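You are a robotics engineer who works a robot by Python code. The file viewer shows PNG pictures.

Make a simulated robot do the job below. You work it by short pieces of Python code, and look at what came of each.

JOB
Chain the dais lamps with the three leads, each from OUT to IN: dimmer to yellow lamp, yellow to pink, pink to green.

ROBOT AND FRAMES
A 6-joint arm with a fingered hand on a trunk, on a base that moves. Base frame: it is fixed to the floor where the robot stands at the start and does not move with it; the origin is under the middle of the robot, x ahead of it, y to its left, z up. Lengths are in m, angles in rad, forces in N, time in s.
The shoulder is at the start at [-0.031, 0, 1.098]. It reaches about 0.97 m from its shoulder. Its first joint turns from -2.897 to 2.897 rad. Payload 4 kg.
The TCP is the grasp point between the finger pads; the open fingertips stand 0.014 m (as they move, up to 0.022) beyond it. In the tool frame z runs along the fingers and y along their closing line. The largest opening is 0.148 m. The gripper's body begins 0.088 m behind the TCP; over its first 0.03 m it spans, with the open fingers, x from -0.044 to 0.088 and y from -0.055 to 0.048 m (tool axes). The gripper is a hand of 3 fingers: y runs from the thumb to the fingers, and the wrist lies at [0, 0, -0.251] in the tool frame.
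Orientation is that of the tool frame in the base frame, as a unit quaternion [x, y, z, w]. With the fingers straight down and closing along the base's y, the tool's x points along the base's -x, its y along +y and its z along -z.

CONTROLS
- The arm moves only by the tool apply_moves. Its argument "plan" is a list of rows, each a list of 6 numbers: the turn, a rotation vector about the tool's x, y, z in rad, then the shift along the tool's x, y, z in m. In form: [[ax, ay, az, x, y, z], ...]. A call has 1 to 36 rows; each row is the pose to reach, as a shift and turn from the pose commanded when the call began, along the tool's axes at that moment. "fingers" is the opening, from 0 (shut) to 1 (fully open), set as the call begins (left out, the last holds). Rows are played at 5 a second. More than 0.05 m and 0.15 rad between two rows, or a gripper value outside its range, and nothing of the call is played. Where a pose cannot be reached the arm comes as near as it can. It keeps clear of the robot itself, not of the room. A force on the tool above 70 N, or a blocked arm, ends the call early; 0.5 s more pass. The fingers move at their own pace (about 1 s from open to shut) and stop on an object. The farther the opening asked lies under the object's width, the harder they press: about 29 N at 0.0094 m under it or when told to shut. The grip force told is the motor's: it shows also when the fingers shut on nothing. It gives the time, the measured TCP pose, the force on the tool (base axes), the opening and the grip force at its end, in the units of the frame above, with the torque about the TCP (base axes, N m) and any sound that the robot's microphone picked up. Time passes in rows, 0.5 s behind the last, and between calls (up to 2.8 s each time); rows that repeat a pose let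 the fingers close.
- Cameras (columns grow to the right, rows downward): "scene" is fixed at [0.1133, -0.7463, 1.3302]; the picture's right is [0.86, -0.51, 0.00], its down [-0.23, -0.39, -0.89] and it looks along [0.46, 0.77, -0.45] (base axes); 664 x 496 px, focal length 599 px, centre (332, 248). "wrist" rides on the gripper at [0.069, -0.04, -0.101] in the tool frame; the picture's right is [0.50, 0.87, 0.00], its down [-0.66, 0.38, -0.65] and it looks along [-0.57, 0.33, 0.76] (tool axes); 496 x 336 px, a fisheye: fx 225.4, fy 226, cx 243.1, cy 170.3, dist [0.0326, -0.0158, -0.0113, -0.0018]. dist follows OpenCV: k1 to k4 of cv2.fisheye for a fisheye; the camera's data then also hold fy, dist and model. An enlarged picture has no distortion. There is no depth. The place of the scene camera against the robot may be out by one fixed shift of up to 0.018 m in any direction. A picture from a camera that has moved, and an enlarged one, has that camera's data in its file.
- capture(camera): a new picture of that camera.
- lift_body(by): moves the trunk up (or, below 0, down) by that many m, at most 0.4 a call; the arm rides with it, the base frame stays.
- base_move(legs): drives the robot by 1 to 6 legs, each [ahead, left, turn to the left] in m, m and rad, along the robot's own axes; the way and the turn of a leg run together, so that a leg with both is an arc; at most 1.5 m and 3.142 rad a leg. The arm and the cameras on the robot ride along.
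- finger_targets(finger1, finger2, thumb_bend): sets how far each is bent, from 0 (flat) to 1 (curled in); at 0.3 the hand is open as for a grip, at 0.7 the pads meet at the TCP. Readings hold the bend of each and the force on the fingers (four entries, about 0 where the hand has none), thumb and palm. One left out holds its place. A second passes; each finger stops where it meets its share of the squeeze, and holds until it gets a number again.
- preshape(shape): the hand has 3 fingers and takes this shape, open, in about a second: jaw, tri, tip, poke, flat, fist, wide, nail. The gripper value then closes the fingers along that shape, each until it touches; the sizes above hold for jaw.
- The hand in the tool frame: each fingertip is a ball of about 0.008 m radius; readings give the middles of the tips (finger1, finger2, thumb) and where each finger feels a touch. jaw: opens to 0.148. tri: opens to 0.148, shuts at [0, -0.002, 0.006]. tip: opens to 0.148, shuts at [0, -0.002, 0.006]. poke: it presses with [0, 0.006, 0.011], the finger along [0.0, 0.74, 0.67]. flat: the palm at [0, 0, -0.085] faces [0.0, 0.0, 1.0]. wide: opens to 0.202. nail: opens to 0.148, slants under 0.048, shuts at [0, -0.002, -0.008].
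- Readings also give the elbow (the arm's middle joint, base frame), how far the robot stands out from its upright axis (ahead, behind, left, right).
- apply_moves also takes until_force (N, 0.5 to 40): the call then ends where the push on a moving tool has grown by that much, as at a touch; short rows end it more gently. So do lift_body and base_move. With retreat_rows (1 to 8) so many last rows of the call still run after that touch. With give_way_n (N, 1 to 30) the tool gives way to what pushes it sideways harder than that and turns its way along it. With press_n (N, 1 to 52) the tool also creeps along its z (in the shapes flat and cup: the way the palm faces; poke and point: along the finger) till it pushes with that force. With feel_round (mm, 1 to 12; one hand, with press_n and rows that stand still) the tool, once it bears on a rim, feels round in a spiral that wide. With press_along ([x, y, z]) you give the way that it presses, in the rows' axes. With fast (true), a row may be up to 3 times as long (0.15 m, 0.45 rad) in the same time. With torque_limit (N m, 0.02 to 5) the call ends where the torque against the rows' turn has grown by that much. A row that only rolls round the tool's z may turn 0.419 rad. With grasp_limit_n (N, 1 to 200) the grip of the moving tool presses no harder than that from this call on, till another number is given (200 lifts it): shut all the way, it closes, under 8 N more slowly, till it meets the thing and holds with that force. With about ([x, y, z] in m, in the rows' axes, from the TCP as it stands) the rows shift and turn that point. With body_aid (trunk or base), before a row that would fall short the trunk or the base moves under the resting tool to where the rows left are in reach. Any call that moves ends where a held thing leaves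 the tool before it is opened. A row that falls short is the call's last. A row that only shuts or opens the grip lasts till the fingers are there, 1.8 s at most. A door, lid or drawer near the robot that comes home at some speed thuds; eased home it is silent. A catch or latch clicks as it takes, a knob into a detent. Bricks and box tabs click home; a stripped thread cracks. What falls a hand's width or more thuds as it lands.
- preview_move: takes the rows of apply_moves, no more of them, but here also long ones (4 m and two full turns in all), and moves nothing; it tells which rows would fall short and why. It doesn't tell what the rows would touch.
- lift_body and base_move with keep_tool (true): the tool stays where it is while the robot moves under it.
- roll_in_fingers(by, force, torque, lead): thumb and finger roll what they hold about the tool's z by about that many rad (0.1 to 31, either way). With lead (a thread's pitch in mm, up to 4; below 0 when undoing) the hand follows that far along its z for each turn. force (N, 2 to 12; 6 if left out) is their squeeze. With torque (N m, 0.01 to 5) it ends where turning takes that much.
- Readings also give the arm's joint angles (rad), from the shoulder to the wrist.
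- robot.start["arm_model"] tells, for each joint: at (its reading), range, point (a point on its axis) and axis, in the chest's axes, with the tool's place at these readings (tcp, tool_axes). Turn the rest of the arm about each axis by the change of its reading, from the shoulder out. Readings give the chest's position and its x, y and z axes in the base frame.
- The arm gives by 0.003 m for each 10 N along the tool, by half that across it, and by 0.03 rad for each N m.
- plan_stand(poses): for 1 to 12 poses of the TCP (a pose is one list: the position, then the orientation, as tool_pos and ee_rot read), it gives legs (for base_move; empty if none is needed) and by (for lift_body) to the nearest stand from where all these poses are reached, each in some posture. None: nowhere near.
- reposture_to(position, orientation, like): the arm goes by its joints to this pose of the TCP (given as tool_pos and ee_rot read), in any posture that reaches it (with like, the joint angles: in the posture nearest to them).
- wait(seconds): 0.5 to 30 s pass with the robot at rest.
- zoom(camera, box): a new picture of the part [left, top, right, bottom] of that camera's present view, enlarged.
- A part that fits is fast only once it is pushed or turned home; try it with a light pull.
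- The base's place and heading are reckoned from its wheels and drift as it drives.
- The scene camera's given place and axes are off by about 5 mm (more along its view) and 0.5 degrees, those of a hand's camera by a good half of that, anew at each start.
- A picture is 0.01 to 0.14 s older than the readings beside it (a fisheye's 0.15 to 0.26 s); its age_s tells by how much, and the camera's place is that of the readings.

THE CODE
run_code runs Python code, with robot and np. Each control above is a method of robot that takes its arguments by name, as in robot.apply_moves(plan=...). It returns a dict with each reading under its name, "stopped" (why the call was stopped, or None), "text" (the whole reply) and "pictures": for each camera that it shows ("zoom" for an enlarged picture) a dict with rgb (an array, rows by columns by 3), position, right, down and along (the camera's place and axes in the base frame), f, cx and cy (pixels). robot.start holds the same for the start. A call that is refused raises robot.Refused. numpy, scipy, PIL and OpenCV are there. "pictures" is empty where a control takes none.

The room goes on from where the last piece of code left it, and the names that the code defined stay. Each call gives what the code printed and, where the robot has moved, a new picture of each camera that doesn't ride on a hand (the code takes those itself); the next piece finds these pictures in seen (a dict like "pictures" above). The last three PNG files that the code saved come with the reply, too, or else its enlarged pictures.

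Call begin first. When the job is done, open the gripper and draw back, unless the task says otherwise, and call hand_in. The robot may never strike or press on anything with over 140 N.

Request:
begin()

```text
The code runs in /workdir/runs/start0.
time: 0.0
tool_pos: [0.345, 0.2402, 1.0696]
ee_rot: [0.0, 1.0, 0.0, 0.0]
force: [0.7, 0.8, 0.4]
ft_torque: [-0.01, -0.03, 0.02]
width: 0.1477
finger_force: 0.0
shape: jaw
bend: [0.3, 0.3, 0.3]
finger forces: [0.1, 0.0, 0.0, 0.0, 0.0, 0.0]
fingertips: [[0.0709, 0.041, 0.0058], [-0.071, 0.0407, 0.0058], [-0.0002, -0.0819, 0.0054]]
joint angles: [-0.618, 0.108, 0.0, 1.838, -0.101, 1.072, -0.909]
elbow: [0.0895, 0.0489, 1.4527]
trunk travel left (down, up): [-0.25, 0.067]
robot x, y, heading: [-0.0008, -0.0004, -0.003]
stands out: [0.428, 0.293, 0.354, 0.26]
chest position: [-0.0602, 0.0001, 1.1034]
chest axes: [[0.988, 0.0, -0.1542], [0.0, 1.0, 0.0], [0.1542, 0.0, 0.988]]
at 0 s; pictures: scene
```

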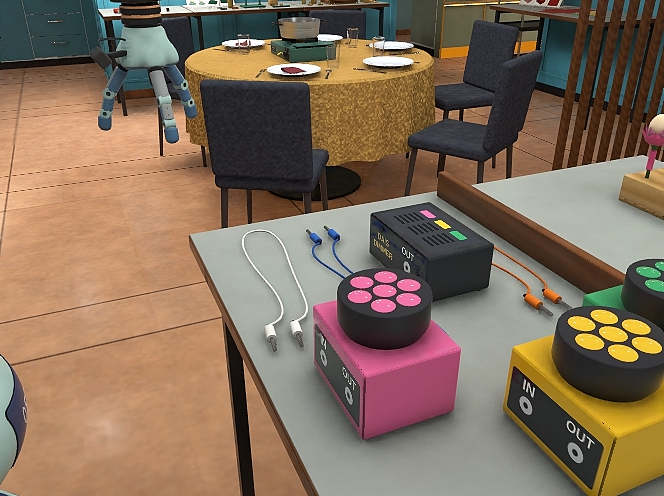

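```python
print(robot.start.keys())
for k,v in robot.start.items():
    if k!='pictures': print(k, v)
for k,v in robot.start['pictures'].items():
    print(k, {a:b for a,b in v.items() if a!='rgb'})
r=robot.capture(camera='wrist')
from PIL import Image
Image.fromarray(r['pictures']['wrist']['rgb']).save('w.png')
print({a:b for a,b in r['pictures']['wrist'].items() if a!='rgb'})
z=robot.zoom(camera='scene',box=[220,180,450,380]); Image.fromarray(z['pictures']['zoom']['rgb']).save('z1.png')
z=robot.zoom(camera='scene',box=[434,220,664,420]); Image.fromarray(z['pictures']['zoom']['rgb']).save('z2.png')
print({a:b for a,b in z['pictures']['zoom'].items() if a!='rgb'})
```

```text
dict_keys(['stopped', 'text', 'time', 'tool_pos', 'ee_rot', 'force', 'ft_torque', 'width', 'finger_force', 'shape', 'bend', 'finger forces', 'fingertips', 'joint angles', 'elbow', 'trunk travel left (down, up)', 'robot x, y, heading', 'stands out', 'chest position', 'chest axes', 'pictures', 'arm_model'])
stopped None
text time: 0.0
tool_pos: [0.345, 0.2402, 1.0696]
ee_rot: [0.0, 1.0, 0.0, 0.0]
force: [0.7, 0.8, 0.4]
ft_torque: [-0.01, -0.03, 0.02]
width: 0.1477
finger_force: 0.0
shape: jaw
bend: [0.3, 0.3, 0.3]
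finger forces: [0.1, 0.0, 0.0, 0.0, 0.0, 0.0]
fingertips: [[0.0709, 0.041, 0.0058], [-0.071, 0.0407, 0.0058], [-0.0002, -0.0819, 0.0054]]
joint angles: [-0.618, 0.108, 0.0, 1.838, -0.101, 1.072, -0.909]
elbow: [0.0895, 0.0489, 1.4527]
trunk travel left (down, up): [-0.25, 0.067]
robot x, y, heading: [-0.0008, -0.0004, -0.003]
stands out: [0.428, 0.293, 0.354, 0.26]
chest position: [-0.0602, 0.0001, 1.1034]
chest axes: [[0.988, 0.0, -0.1542], [0.0, 1.0, 0.0], [0.1542, 0.0, 0.988]]
time 0.0
tool_pos [0.345, 0.2402, 1.0696]
ee_rot [0.0, 1.0, 0.0, 0.0]
force [0.7, 0.8, 0.4]
ft_torque [-0.01, -0.03, 0.02]
width 0.1477
finger_force 0.0
shape jaw
bend [0.3, 0.3, 0.3]
finger forces [0.1, 0.0, 0.0, 0.0, 0.0, 0.0]
fingertips [[0.0709, 0.041, 0.0058], [-0.071, 0.0407, 0.0058], [-0.0002, -0.0819, 0.0054]]
joint angles [-0.618, 0.108, 0.0, 1.838, -0.101, 1.072, -0.909]
elbow [0.0895, 0.0489, 1.4527]
trunk travel left (down, up) [-0.25, 0.067]
robot x, y, heading [-0.0008, -0.0004, -0.003]
stands out [0.428, 0.293, 0.354, 0.26]
chest position [-0.0602, 0.0001, 1.1034]
chest axes [[0.988, 0.0, -0.1542], [0.0, 1.0, 0.0], [0.1542, 0.0, 0.988]]
arm_model {'at': [-0.61767, 0.10751, 0.0, 1.83713, -0.10193, 1.07233, -0.90984], 'range': [[-2.86234, 2.86234], [-1.46608, 2.05949], [0.0, 0.0], [0.03491, 2.56563], [-2.86234, 2.86234], [-2.00713, 2.00713], [-3.00197, 3.00197]], 'point': [[0.03, 0.0, -0.1675], [0.03, 0.0, 0.0], [0.0398, 0.007, 0.1117], [0.0936, 0.0451, 0.3682], [0.1888, 0.1128, 0.3632], [0.3672, 0.2395, 0.2773], [0.378, 0.2395, 0.2082]], 'axis': [[0.0, 0.0, -1.0], [-0.5791, 0.8152, 0.0], [0.0, 0.0, 0.0], [-0.5791, 0.8152, 0.0], [0.7589, 0.5391, -0.3652], [-0.6064, 0.7895, -0.0948], [0.1544, 0.0, -0.988]], 'slides': [False, False, False, False, False, False, False], 'tcp': [0.4059,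 0.2395, 0.0297], 'tool_axes': [[-0.988, 0.0001, -0.1544], [0.0001, 1.0, 0.0], [0.1544, 0.0, -0.988]]}
scene {'position': array([ 0.1133, -0.7463,  1.3302]), 'right': array([ 0.859, -0.512,  0.   ]), 'down': array([-0.2311, -0.3877, -0.8923]), 'along': array([ 0.4569,  0.7665, -0.4514]), 'f': 599.1, 'cx': 332.0, 'cy': 248.0, 'age_s': 0.046}
wrist {'position': array([0.276 , 0.1985, 1.1719]), 'right': array([-0.5002,  0.866 ,  0.001 ]), 'down': array([0.6555, 0.3778, 0.6539]), 'along': array([ 0.5659,  0.3276, -0.7566]), 'f': 225.4, 'cx': 243.1, 'cy': 170.3, 'fy': 226.0, 'dist': array([ 0.0326, -0.0158, -0.0113, -0.0018]), 'model': 'fisheye', 'age_s': 0.174}
{'position': array([0.276 , 0.1985, 1.1719]), 'right': array([-0.5002,  0.866 ,  0.001 ]), 'down': array([0.6555, 0.3778, 0.6539]), 'along': array([ 0.5659,  0.3276, -0.7566]), 'f': 225.4, 'cx': 243.1, 'cy': 170.3, 'fy': 226.0, 'dist': array([ 0.0326, -0.0158, -0.0113, -0.0018]), 'model': 'fisheye', 'age_s': 0.174}
{'position': array([ 0.1133, -0.7463,  1.3302]), 'right': array([ 0.859, -0.512,  0.   ]), 'down': array([-0.2311, -0.3877, -0.8923]), 'along': array([ 0.4569,  0.7665, -0.4514]), 'f': 1485.8, 'cx': -159.4, 'cy': 69.4, 'age_s': 0.046}
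at 0 s; pictures: w.png, z1.png, z2.png
```

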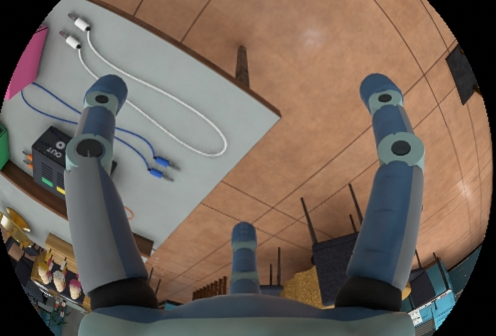

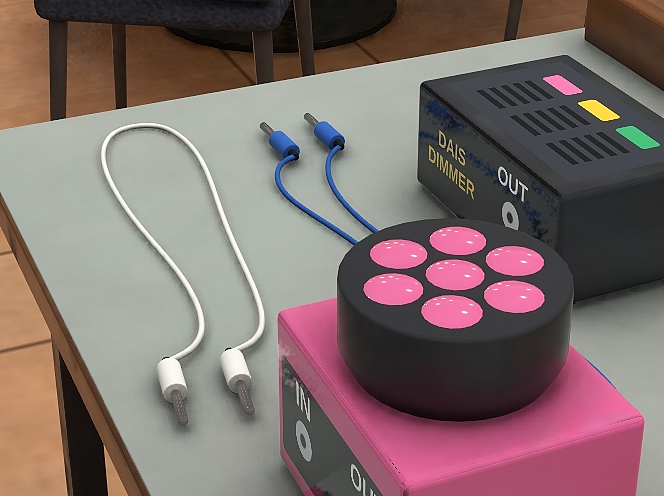

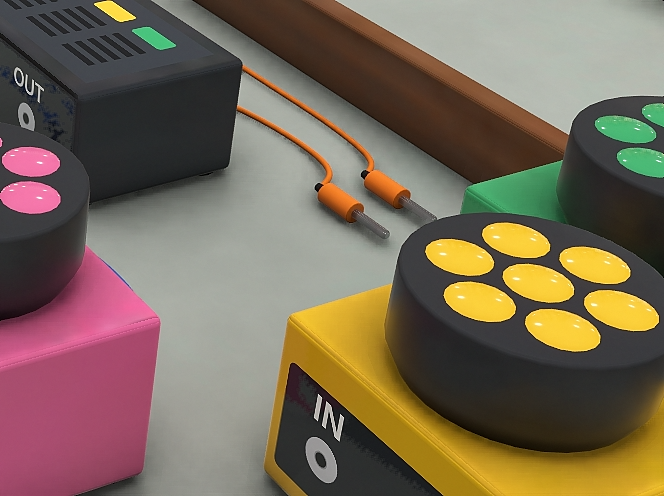

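```python
import numpy as np, cv2
from PIL import Image, ImageDraw
from scipy.spatial.transform import Rotation as R
np.set_printoptions(precision=4,suppress=True,linewidth=160)
def ray(p,u,v):
    if p.get('model')=='fisheye':
        K=np.array([[p['f'],0,p['cx']],[0,p['fy'],p['cy']],[0,0,1]])
        x=(u-p['cx'])/p['f']; y=(v-p['cy'])/p['fy']
        td=np.hypot(x,y); th=td; k=p['dist']
        for _ in range(30):
            f=th*(1+k[0]*th**2+k[1]*th**4+k[2]*th**6+k[3]*th**8)-td
            df=1+3*k[0]*th**2+5*k[1]*th**4+7*k[2]*th**6+9*k[3]*th**8
            th-=f/df
        s=np.sin(th)/td if td>1e-9 else 1
        d=p['right']*x*s+p['down']*y*s+p['along']*np.cos(th)
    else:
        d=p['right']*(u-p['cx'])/p['f']+p['down']*(v-p['cy'])/p.get('fy',p['f'])+p['along']
    return np.array(p['position']),d/np.linalg.norm(d)
def proj(p,X):
    d=np.array(X)-p['position']
    x,y,z=d@p['right'],d@p['down'],d@p['along']
    if p.get('model')=='fisheye':
        r=np.hypot(x,y); th=np.arctan2(r,z);k=p['dist']
        td=th*(1+k[0]*th**2+k[1]*th**4+k[2]*th**6+k[3]*th**8)
        return np.array([p['cx']+p['f']*td*x/r,p['cy']+p['fy']*td*y/r])
    return np.array([p['cx']+p['f']*x/z,p['cy']+p.get('fy',p['f'])*y/z])
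def tri(*obs):
    A=np.zeros((3,3));b=np.zeros(3);rs=[]
    for p,u,v in obs:
        o,d=ray(p,u,v);M=np.eye(3)-np.outer(d,d);A+=M;b+=M@o;rs.append((o,M))
    X=np.linalg.solve(A,b)
    return X,[round(float(np.linalg.norm(M@(X-o))),4) for o,M in rs]
def onz(p,u,v,z):
    o,d=ray(p,u,v);return o+d*(z-o[2])/d[2]
S0=robot.start['pictures']['scene'];W0=r['pictures']['wrist']
print(tri((S0,190,236),(W0,281,114)))
print(tri((S0,275,350),(W0,69,14)))
print(tri((S0,302,347),(W0,60,32)))
print(tri((S0,306,231),(W0,179,166)))
print(tri((S0,325,227),(W0,174,181)))
```

```text
(array([0.4167, 0.3529, 0.7956]), [0.0132, 0.0132])
(array([ 0.3966, -0.0967,  0.8048]), [0.0081, 0.0081])
(array([ 0.4355, -0.1093,  0.8037]), [0.007, 0.007])
(array([0.6261, 0.2312, 0.8024]), [0.0107, 0.0107])
(array([0.6763, 0.2362, 0.7993]), [0.0082, 0.0082])
at 0 s; pictures: none, as the robot has not moved
```

```python
for n,(u,v) in dict(corner=(190,236),edge=(318,495),pinkFR=(363,440),pinkBR=(453,412),pinkFL=(315,361),yelFL=(503,411),yelF=(585,495),dimFR=(427,308),dimBR=(489,289),dimFL=(370,253),or1=(532,301),or2=(551,297),rail=(440,195)).items():
    print(n,onz(S0,u,v,0.8))
def V(name,im,scale=1):
    I=Image.fromarray(im)
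    if scale!=1: I=I.resize((int(I.width*scale),int(I.height*scale)),Image.BICUBIC)
    I.save(name)
V('s.png',S0['rgb'],2)
V('w.png',W0['rgb'],2.5)
```

```text
corner [0.4287 0.349  0.8   ]
edge [ 0.3343 -0.346   0.8   ]
pinkFR [ 0.4205 -0.3035  0.8   ]
pinkBR [ 0.5455 -0.3218  0.8   ]
pinkFL [ 0.4461 -0.1406  0.8   ]
yelFL [ 0.6015 -0.353   0.8   ]
yelF [ 0.5821 -0.4936  0.8   ]
dimFR [ 0.6721 -0.1124  0.8   ]
dimBR [ 0.8025 -0.1195  0.8   ]
dimFL [0.702  0.0981 0.8   ]
or1 [ 0.8363 -0.1852  0.8   ]
or2 [ 0.8736 -0.1926  0.8   ]
rail [1.0132 0.2623 0.8   ]
at 0 s; pictures: s.png, w.png
```

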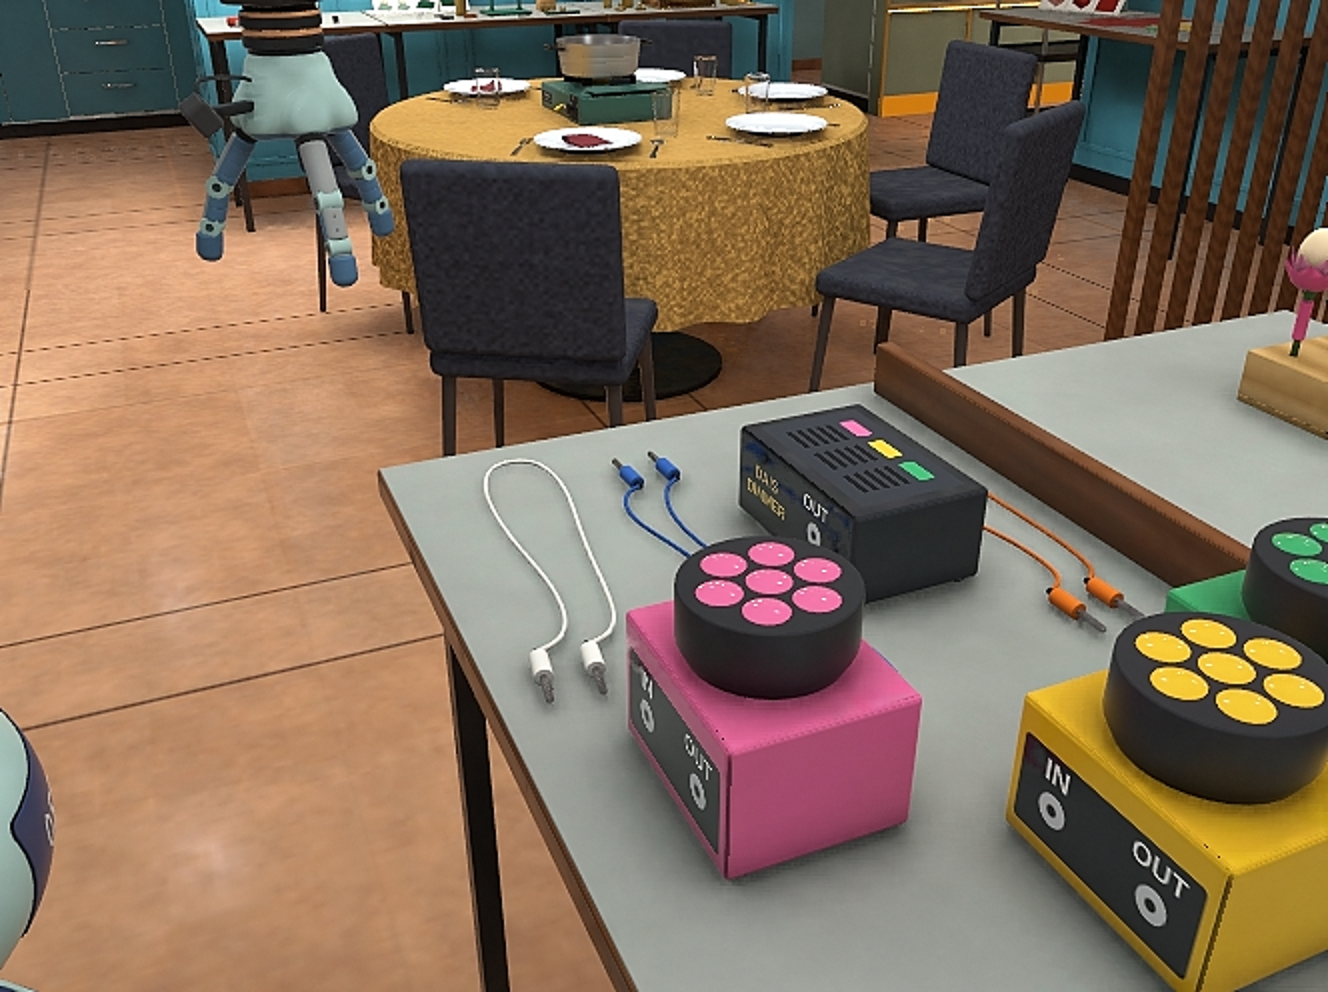

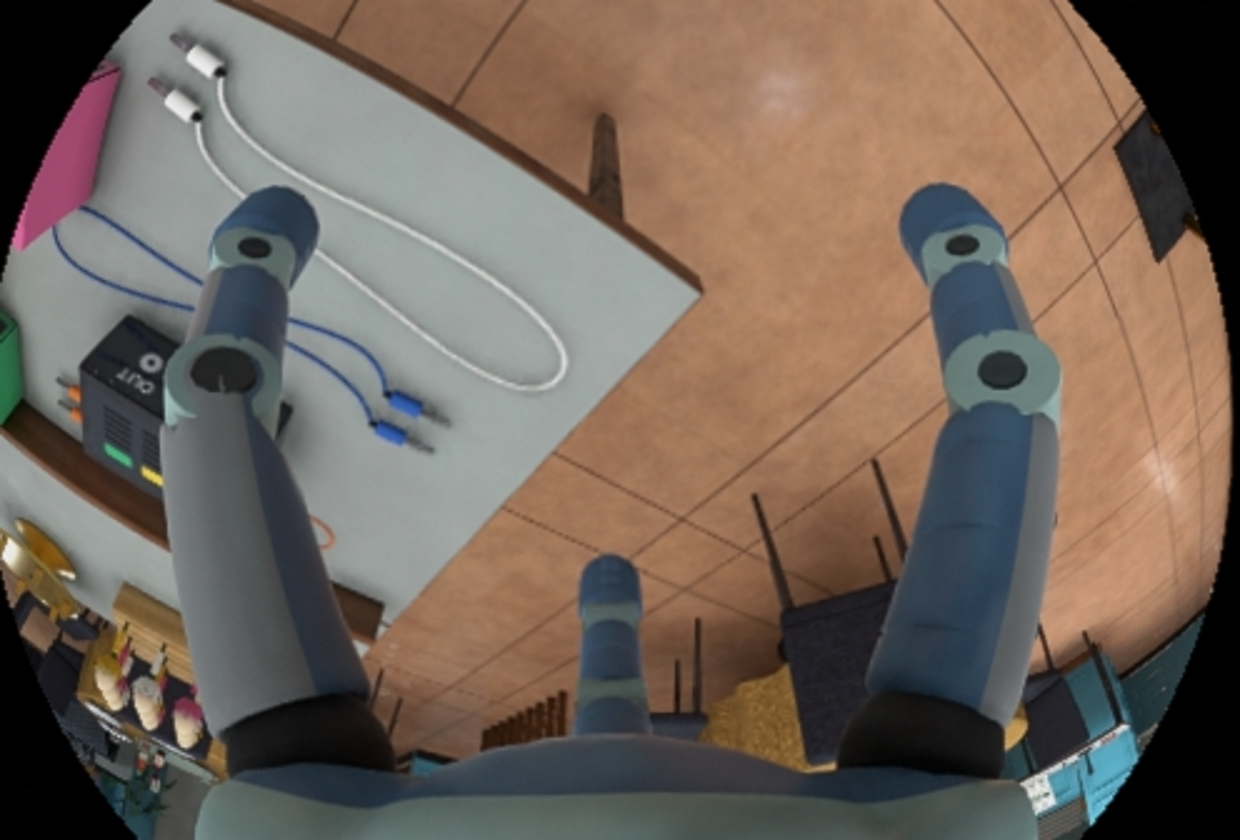

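```python
ST={'r':robot.start}
def upd(r):
    ST['r']=r; return r
def pose():
    r=ST['r']; return np.array(r['tool_pos']),R.from_quat(r['ee_rot'])
def brief(r):
    print('t',r['time'],'pos',r['tool_pos'],'q',r['ee_rot'],'F',r['force'],'T',r['ft_torque'],'w',r['width'],'ff',r['finger_force'],'stop',r['stopped'])
def rows_to(p1,R1,step=0.04,rstep=0.12,p0=None,R0=None):
    if p0 is None: p0,R0=pose()
    dp=R0.inv().apply(np.array(p1)-p0); rv=(R0.inv()*R1).as_rotvec()
    n=max(1,int(np.ceil(max(np.linalg.norm(dp)/step,np.linalg.norm(rv)/rstep))))
    return [list(map(float,np.r_[rv*(i+1)/n,dp*(i+1)/n])) for i in range(n)]
def go(p1,R1=None,step=0.04,rstep=0.12,quiet=False,hold=0,**kw):
    if R1 is None: R1=pose()[1]
    while True:
        rows=rows_to(p1,R1,step,rstep)
        last=len(rows)+hold<=36
        rows=rows+[rows[-1]]*hold if last else rows[:30]
        r=upd(robot.apply_moves(plan=rows,**kw))
        if r['stopped'] or last: break
    if not quiet or r['stopped']: brief(r)
    return r
def prev(p1,R1):
    r=robot.preview_move(plan=rows_to(p1,R1,0.1,0.3)); print(r['text'])
def down(yaw):  # fingers down; yaw=0: tool y along +y
    return R.from_euler('z',yaw)*R.from_quat([0,1,0,0])
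PICS={}
def cap(name,scale=2.5):
    r=robot.capture(camera='wrist');p=r['pictures']['wrist'];PICS[name]=p;V(name+'.png',p['rgb'],scale);return p
def zoom(name,cam,box):
    r=robot.zoom(camera=cam,box=[float(b) for b in box]);p=r['pictures']['zoom'];PICS[name]=p;V(name+'.png',p['rgb'],1);return p
go([0.42,-0.1,1.15],down(0))
cap('a1')
go([0.45,-0.4,1.15],down(0))
cap('a2')
print(ST['r']['text'])
```

```text
t 2.4 pos [0.4203, -0.0996, 1.1489] q [0.0, 1.0, 0.001, 0.0] F [0.2, 0.5, 0.3] T [-0.03, 0.02, 0.01] w 0.1477 ff 0.0 stop None
t 4.5 pos [0.4485, -0.4011, 1.1523] q [0.0, 1.0, 0.002, 0.0] F [0.5, 0.4, -0.4] T [-0.05, 0.01, 0.0] w 0.1477 ff 0.1 stop None
time: 4.5
tool_pos: [0.4485, -0.4011, 1.1523]
ee_rot: [0.0, 1.0, 0.002, 0.0]
force: [0.5, 0.4, -0.4]
ft_torque: [-0.05, 0.01, 0.0]
width: 0.1477
finger_force: 0.1
shape: jaw
bend: [0.3, 0.3, 0.3]
finger forces: [0.0, 0.0, 0.0, 0.0, 0.1, 0.0]
fingertips: [[0.0709, 0.041, 0.0058], [-0.071, 0.0407, 0.0058], [-0.0002, -0.0819, 0.0054]]
joint angles: [0.754, 0.63, 0.0, 0.771, 0.108, 1.63, -2.313]
elbow: [0.1918, -0.1703, 1.3459]
joints allow a turn about the tool's z of: [5.236, -0.698]
trunk travel left (down, up): [-0.25, 0.067]
robot x, y, heading: [-0.0008, -0.0004, -0.003]
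stands out: [0.532, 0.293, 0.354, 0.491]
chest position: [-0.0602, 0.0, 1.1034]
chest axes: [[0.988, 0.0001, -0.1542], [0.0, 1.0, 0.0], [0.1542, 0.0, 0.988]]
at 4 s; pictures: scene, a1.png, a2.png
```

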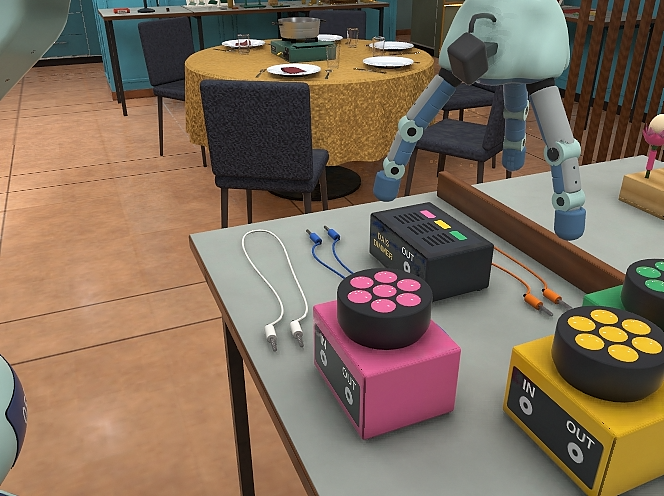

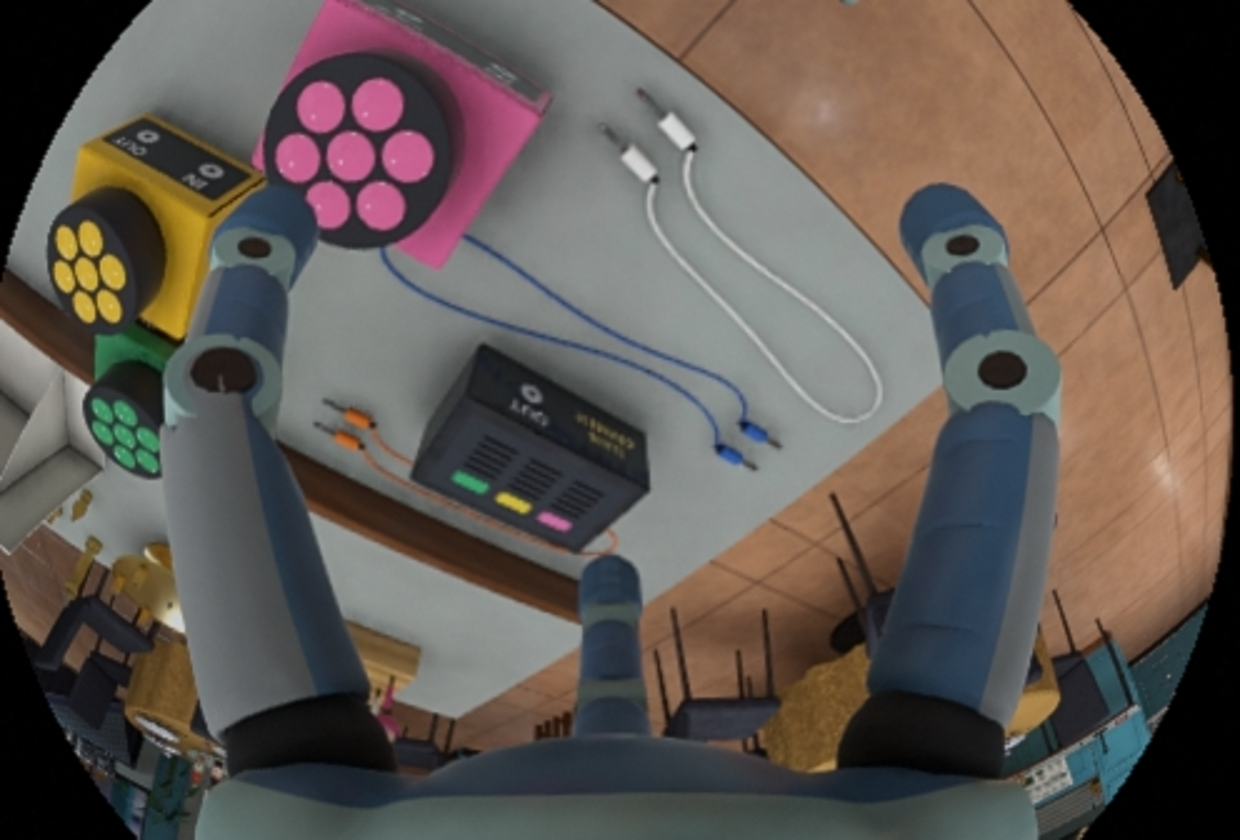

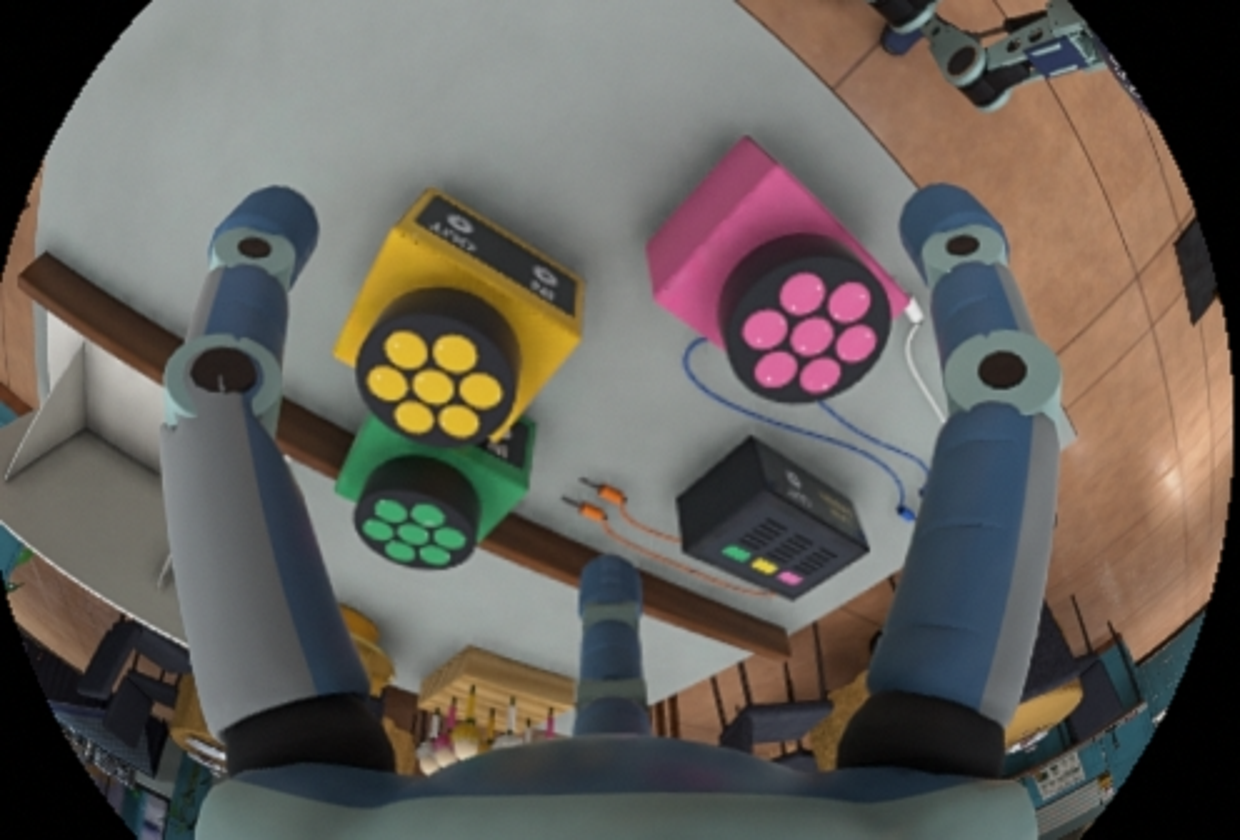

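```python
def ortho(p,z,x0,x1,y0,y1,res=0.001,name=None,grid=0.05):
    # picture up = +x, left = +y
    xs=np.arange(x1,x0,-res);ys=np.arange(y1,y0,-res)
    X,Y=np.meshgrid(xs,ys,indexing='ij')
    D=np.stack([X,Y,np.full_like(X,z)],-1)-p['position']
    x,y,zz=D@p['right'],D@p['down'],D@p['along']
    if p.get('model')=='fisheye':
        r=np.hypot(x,y)+1e-12; th=np.arctan2(r,zz);k=p['dist']
        td=th*(1+k[0]*th**2+k[1]*th**4+k[2]*th**6+k[3]*th**8)
        u=p['cx']+p['f']*td*x/r;v=p['cy']+p['fy']*td*y/r
        u[th>1.25]=-10
    else:
        u=p['cx']+p['f']*x/zz;v=p['cy']+p['f']*y/zz
    im=cv2.remap(np.ascontiguousarray(p['rgb']),u.astype('f4'),v.astype('f4'),cv2.INTER_CUBIC)
    I=Image.fromarray(im);d=ImageDraw.Draw(I,'RGBA')
    if grid:
        for gx in np.arange(np.ceil(x0/grid)*grid,x1,grid):
            d.line([(0,(x1-gx)/res),(I.width,(x1-gx)/res)],fill=(255,0,0,70));d.text((2,(x1-gx)/res),'%.2f'%gx,fill=(255,255,0,255))
        for gy in np.arange(np.ceil(y0/grid)*grid,y1,grid):
            d.line([((y1-gy)/res,0),((y1-gy)/res,I.height)],fill=(255,0,0,70));d.text(((y1-gy)/res+2,2),'%.2f'%gy,fill=(255,255,0,255))
    if name:I.save(name)
    return I
Rt=R.from_euler('y',-0.0)*down(0)
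prev([0.72,-0.28,1.15],Rt)
go([0.68,-0.25,1.15],Rt)
cap('a3')
ortho(PICS['a3'],0.8,0.3,1.1,-0.7,0.4,name='o3.png')
ortho(PICS['a1'],0.8,0.3,1.1,-0.7,0.4,name='o1.png')
print(ST['r']['joint angles'])
```

```text
would fall short: row 1, 2, 3 (row 1: the arm is stretched; short by 0.032 m and 0.0 rad; no clear posture reaches the last pose from here; it does with the base 0.3 m ahead and 0.0 to the left; with body_aid the robot looks for a place from which the rows are in reach)
fingertips at the last pose, as now bent (base frame): [[0.65, -0.239, 1.142], [0.792, -0.239, 1.143], [0.721, -0.362, 1.143]]
t 5.8 pos [0.5274, -0.3489, 1.1492] q [0.001, 1.0, -0.002, 0.0] F [0.1, -1.1, -0.1] T [0.02, 0.01, -0.01] w 0.1477 ff 0.0 stop None
[0.602, 0.944, 0.0, 0.141, 0.089, 1.925, -2.136]
at 6 s; pictures: scene, a3.png, o3.png, o1.png
```

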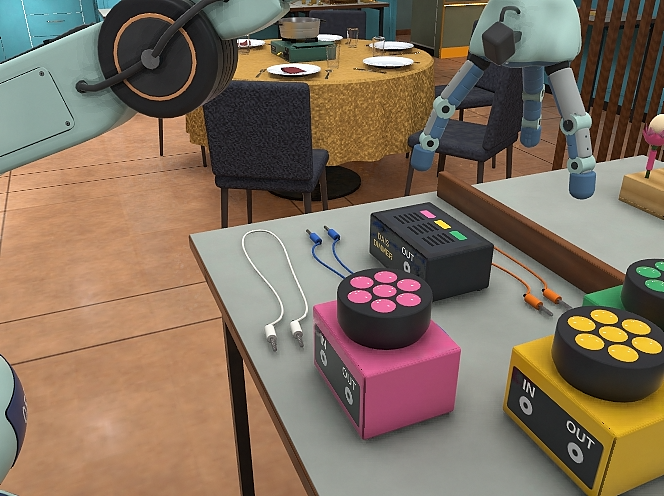

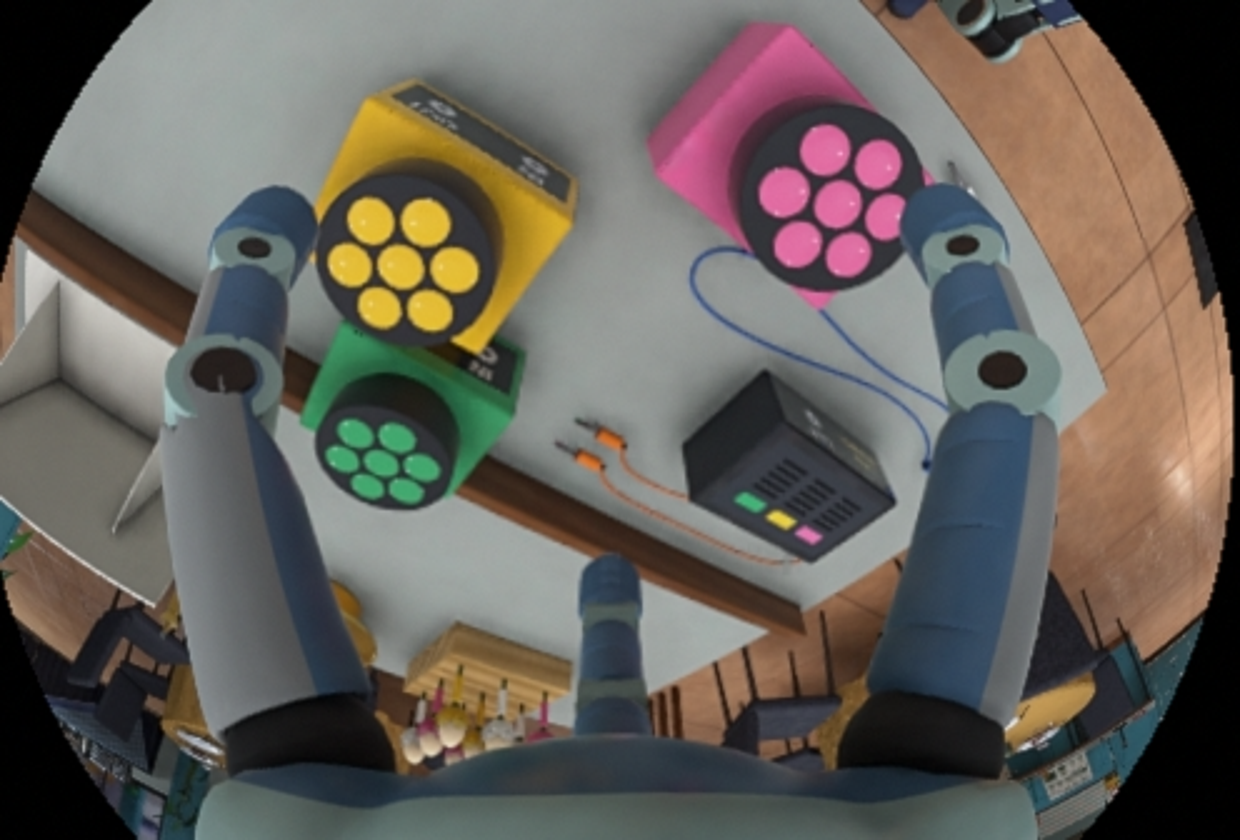

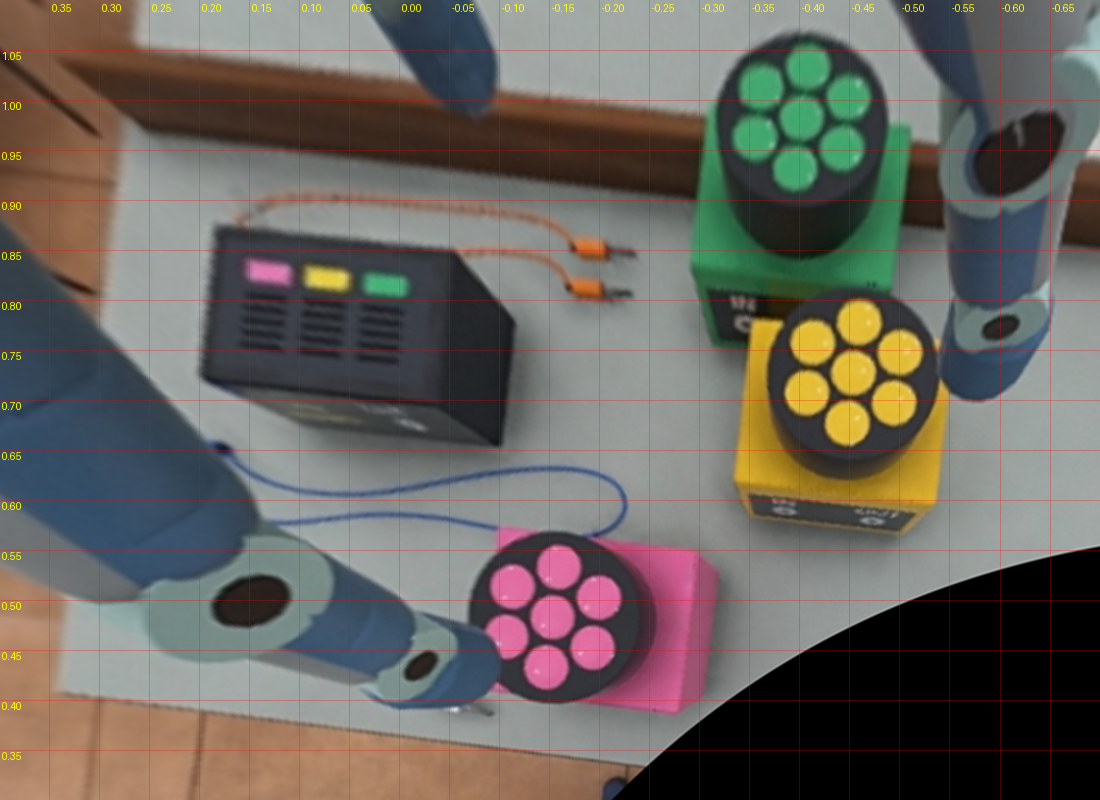

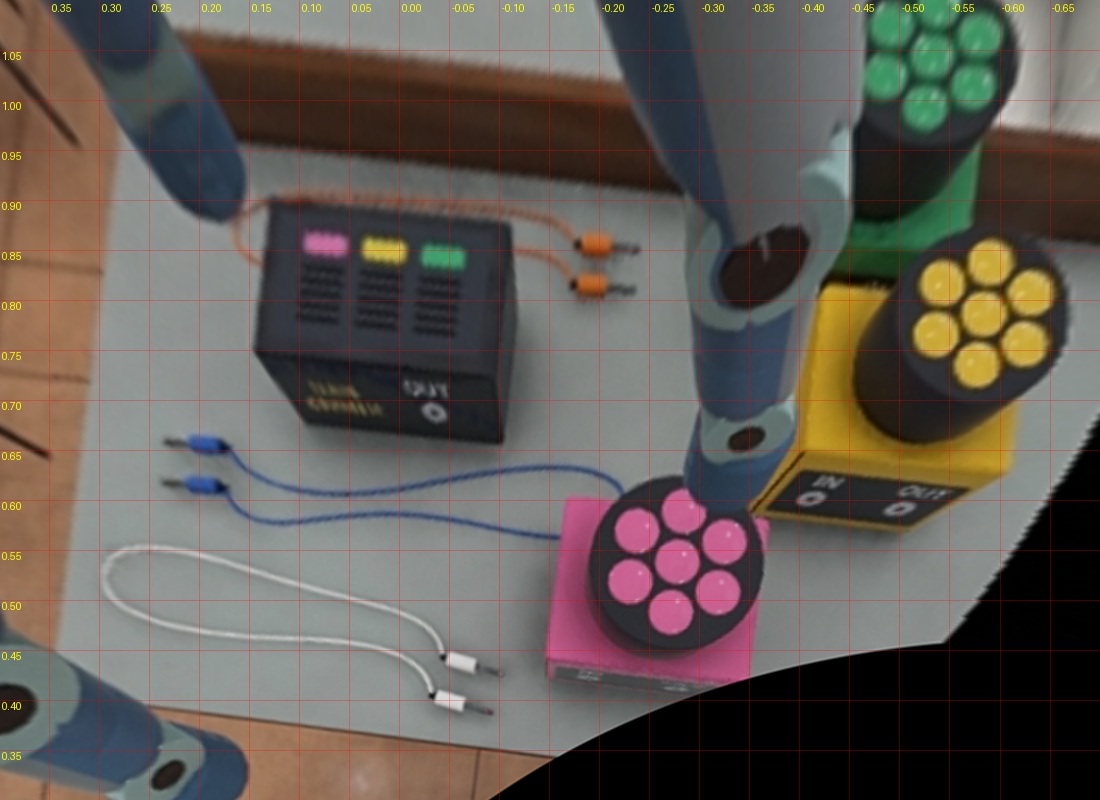

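```python
print(ST['r']['text'])
go([0.40,-0.15,1.12],down(0))
go([0.36,-0.1,1.10],down(2.4))
print(ST['r']['joint angles'])
cap('b1')
```

```text
time: 5.8
tool_pos: [0.5274, -0.3489, 1.1492]
ee_rot: [0.001, 1.0, -0.002, 0.0]
force: [0.1, -1.1, -0.1]
ft_torque: [0.02, 0.01, -0.01]
width: 0.1477
finger_force: 0.0
shape: jaw
bend: [0.3, 0.3, 0.3]
finger forces: [0.0, 0.0, 0.0, 0.0, 0.1, 0.1]
fingertips: [[0.0709, 0.041, 0.0058], [-0.071, 0.0407, 0.0058], [-0.0002, -0.0819, 0.0054]]
joint angles: [0.602, 0.944, 0.0, 0.141, 0.089, 1.925, -2.136]
elbow: [0.2616, -0.1845, 1.2438]
out of reach, approached as far as the arm can: row 3 (row 3: the arm is stretched; short by 0.025 m and 0.0 rad)
joints allow a turn about the tool's z of: [5.061, -0.873]
trunk travel left (down, up): [-0.25, 0.067]
robot x, y, heading: [-0.0008, -0.0004, -0.003]
stands out: [0.61, 0.293, 0.354, 0.44]
chest position: [-0.0601, 0.0001, 1.1036]
chest axes: [[0.9881, 0.0, -0.1541], [0.0, 1.0, 0.0], [0.1541, 0.0, 0.9881]]
t 8.1 pos [0.3993, -0.1502, 1.1209] q [0.0, 1.0, -0.003, 0.001] F [-0.3, 0.3, 0.2] T [-0.01, 0.0, -0.01] w 0.1477 ff 0.0 stop None
t 10.6 pos [0.3834, -0.1272, 1.1119] q [-0.519, 0.855, 0.001, 0.001] F [0.1, 0.4, 0.0] T [0.03, -0.01, -0.02] w 0.1477 ff 0.0 stop None
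[0.333, 0.017, 0.0, 1.805, 0.058, 1.171, -3.016]
at 11 s; pictures: scene, b1.png
```

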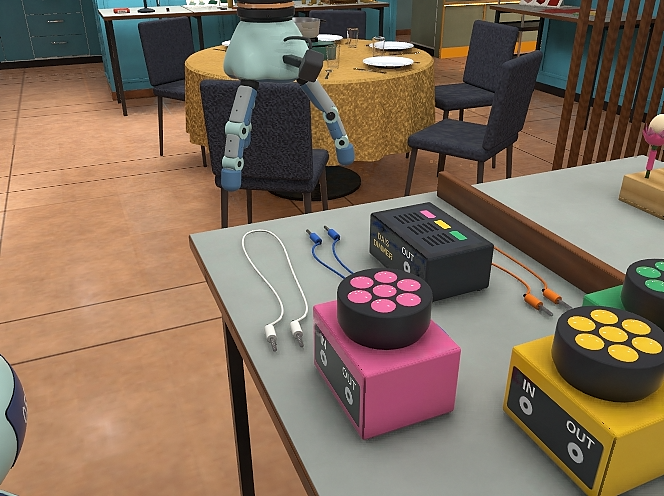

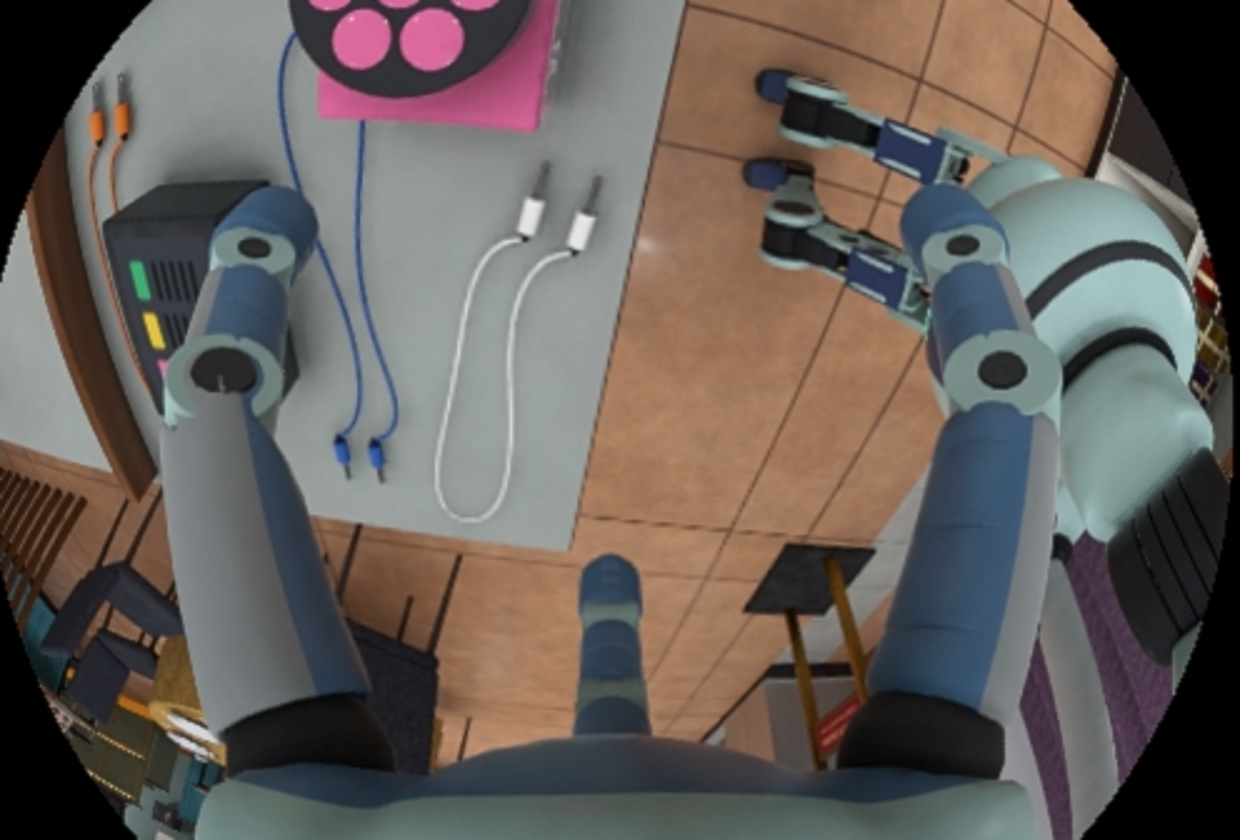

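```python
def fing(o,n=3,**kw):
    r=upd(robot.apply_moves(plan=[[0]*6]*n,fingers=o,**kw)); return r
def hand(r=None):
    r=r or ST['r']; print(r['shape'],'w',r['width'],'bend',r['bend'],'tips',r['fingertips'],'ff',r['finger_force'],r['finger forces'])
go([0.40,-0.25,1.10],down(-0.53))
for sh in ['jaw','tip','nail']:
    upd(robot.preshape(shape=sh)); hand()
    for o in [0.3,0.2,0.1,0.0]:
        fing(o); hand()
    if sh=='jaw':
        c=proj(S0,pose()[0]+[0,0,0.06]); zoom('h1','scene',[c[0]-130,c[1]-100,c[0]+130,c[1]+100])
    if sh=='nail':
        c=proj(S0,pose()[0]+[0,0,0.06]); zoom('h2','scene',[c[0]-130,c[1]-100,c[0]+130,c[1]+100])
zoom('p1','scene',[235,300,345,382])
```

```text
t 14.0 pos [0.3995, -0.251, 1.1] q [0.264, 0.965, -0.002, 0.001] F [0.4, -0.3, 0.1] T [-0.01, -0.02, 0.01] w 0.1477 ff 0.1 stop None
jaw w 0.1477 bend [0.3, 0.3, 0.3] tips [[0.0709, 0.041, 0.0058], [-0.071, 0.0407, 0.0058], [-0.0002, -0.0819, 0.0054]] ff 0.1 [0.0, 0.1, 0.0, 0.1, 0.1, 0.0]
jaw w 0.0431 bend [0.58, 0.58, 0.58] tips [[0.0246, 0.015, 0.0064], [-0.025, 0.0152, 0.0057], [0.0002, -0.0302, 0.0059]] ff 0.1 [0.0, 0.0, 0.0, 0.0, 0.0, 0.1]
jaw w 0.0293 bend [0.62, 0.62, 0.62] tips [[0.0206, 0.0118, 0.0059], [-0.0193, 0.0108, 0.0063], [0.0, -0.0238, 0.0062]] ff 0.0 [0.0, 0.0, 0.0, 0.1, 0.0, 0.0]
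jaw w 0.0149 bend [0.67, 0.67, 0.66] tips [[0.0124, 0.0078, 0.0047], [-0.0128, 0.0072, 0.006], [0.0003, -0.015, 0.0068]] ff 0.0 [0.0, 0.0, 0.0, 0.1, 0.0, 0.0]
jaw w 0.0 bend [0.71, 0.71, 0.7] tips [[0.0056, 0.0044, 0.0061], [-0.0049, 0.0041, 0.0062], [-0.0005, -0.0053, 0.0058]] ff 28.7 [0.0, 0.0, 0.1, 0.0, 0.1, 0.0]
tip w 0.1375 bend [0.34, 0.33, 0.33] tips [[0.0638, 0.037, 0.0088], [-0.0665, 0.0379, 0.0076], [0.0002, -0.076, 0.008]] ff 0.1 [0.1, 0.0, 0.0, 0.0, 0.0, 0.0]
tip w 0.0441 bend [0.58, 0.58, 0.58] tips [[0.0256, 0.015, 0.0059], [-0.0259, 0.0152, 0.0061], [0.0003, -0.0298, 0.0068]] ff 0.0 [0.0, 0.1, 0.0, 0.0, 0.0, 0.1]
tip w 0.028 bend [0.63, 0.63, 0.62] tips [[0.0181, 0.0111, 0.0059], [-0.0189, 0.0103, 0.0058], [-0.0008, -0.0218, 0.0061]] ff 0.0 [0.0, 0.0, 0.0, 0.0, 0.0, 0.0]
tip w 0.0153 bend [0.67, 0.67, 0.66] tips [[0.0126, 0.007, 0.0051], [-0.0125, 0.0063, 0.0046], [0.0, -0.0153, 0.0046]] ff 0.0 [0.0, 0.1, 0.1, 0.1, 0.1, 0.1]
tip w 0.0 bend [0.71, 0.71, 0.7] tips [[0.0059, 0.0035, 0.006], [-0.0056, 0.0028, 0.0053], [0.0, -0.0057, 0.0055]] ff 29.5 [0.1, 0.0, 0.0, 0.0, 0.0, 0.0]
nail w 0.1386 bend [0.33, 0.34, 0.33] tips [[0.0659, 0.037, 0.0084], [-0.0641, 0.0375, 0.0088], [-0.0003, -0.077, 0.0082]] ff 0.0 [0.0, 0.0, 0.1, 0.1, 0.0, 0.0]
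nail w 0.0467 bend [0.62, 0.62, 0.51] tips [[0.0257, 0.0149, -0.008], [-0.0255, 0.015, -0.0079], [0.0007, -0.0298, -0.0074]] ff 0.0 [0.1, 0.1, 0.0, 0.0, 0.0, 0.1]
nail w 0.0285 bend [0.67, 0.67, 0.56] tips [[0.0189, 0.0108, -0.0083], [-0.0207, 0.0108, -0.0081], [0.0002, -0.0229, -0.0089]] ff 0.1 [0.0, 0.0, 0.1, 0.0, 0.0, 0.0]
nail w 0.0149 bend [0.71, 0.71, 0.59] tips [[0.0127, 0.0079, -0.0081], [-0.013, 0.0086, -0.0074], [0.0006, -0.0154, -0.0078]] ff 0.1 [0.1, 0.1, 0.0, 0.1, 0.0, 0.1]
nail w 0.0 bend [0.75, 0.75, 0.83] tips [[0.005, 0.0047, -0.0077], [-0.0062, 0.0043, -0.008], [-0.0007, -0.0053, -0.0072]] ff 29.2 [0.1, 0.0, 0.0, 0.0, 0.1, 0.0]
at 37 s; pictures: scene, h1.png, h2.png, p1.png
```

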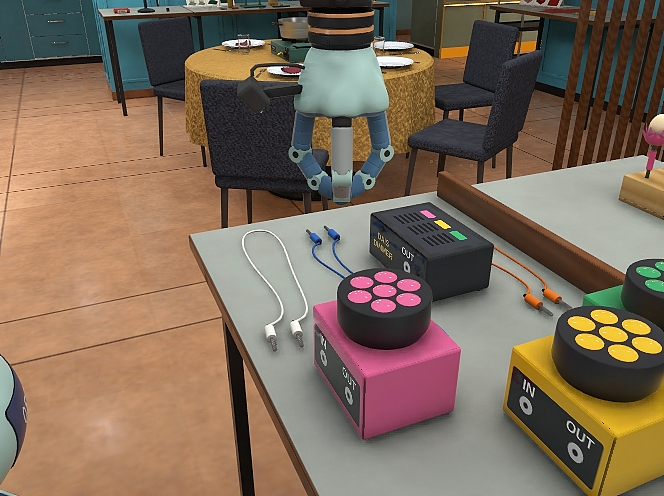

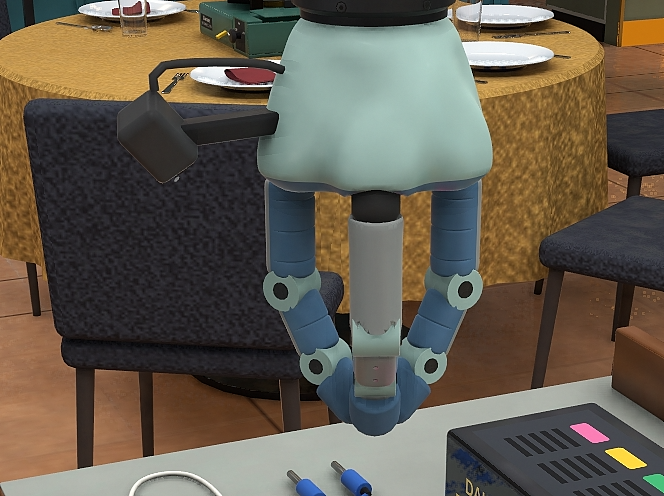

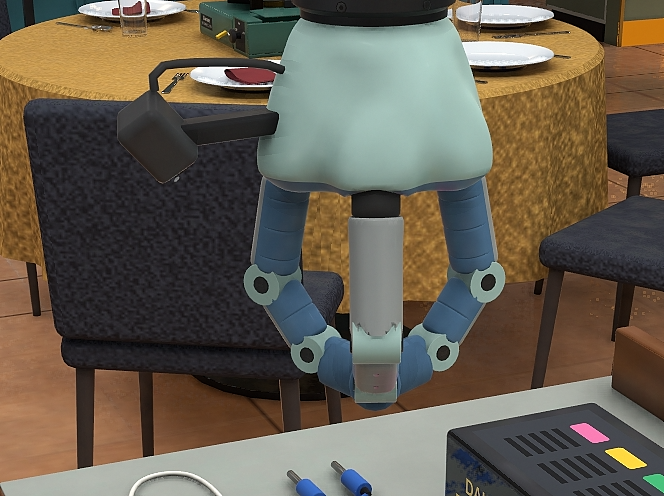

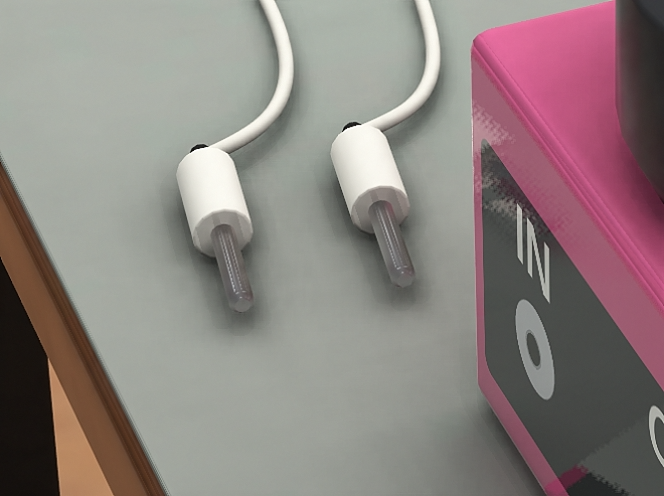

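```python
upd(robot.preshape(shape='jaw'))
CAMP=np.array([0.069,-0.04,-0.101])
def capz(name,X,half=41,scale=1):
    # enlarged wrist picture centred on the 3D point X
    p=robot.capture(camera='wrist')['pictures']['wrist']
    c=proj(p,X); hw=half; hh=half*336/496
    l=min(max(c[0]-hw,0),496-2*hw); t=min(max(c[1]-hh,0),336-2*hh)
    q=zoom(name,'wrist',[l,t,l+2*hw,t+2*hh])
    q['tcp']=pose()
    if scale!=1: V(name+'.png',q['rgb'],scale)
    return q
go([0.40,-0.08,1.08],down(-1.7))
go([0.40,-0.08,0.98],down(-1.7))
print(ST['r']['joint angles'])
cap('c1')
q=capz('c1z',[0.415,-0.06,0.808],45,2)
print({a:b for a,b in q.items() if a!='rgb'},q['rgb'].shape)
```

```text
t 41.2 pos [0.4002, -0.0787, 1.0803] q [0.752, 0.659, 0.001, 0.0] F [0.4, -0.1, 0.7] T [-0.05, -0.01, 0.03] w 0.1473 ff 0.0 stop None
t 42.2 pos [0.4005, -0.0803, 0.9808] q [0.752, 0.66, -0.001, -0.002] F [-0.2, 0.9, 0.7] T [-0.01, 0.0, -0.04] w 0.1474 ff 0.1 stop None
[0.197, 0.187, 0.0, 1.984, 0.042, 0.824, -0.093]
{'position': array([ 0.3702, -0.0105,  1.0806]), 'right': array([ 0.9243,  0.3816, -0.0038]), 'down': array([ 0.2918, -0.7006,  0.6512]), 'along': array([ 0.2458, -0.603 , -0.7588]), 'f': 1066.6, 'cx': 136.0, 'cy': 829.9, 'age_s': 0.184, 'tcp': (array([ 0.4005, -0.0803,  0.9808]), Rotation.from_matrix(array([[ 0.1298,  0.9915, -0.0041],
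                            [ 0.9915, -0.1298,  0.0017],
                            [ 0.0011, -0.0043, -1.    ]])))} (496, 496, 3)
at 42 s; pictures: scene, c1.png, c1z.png
```

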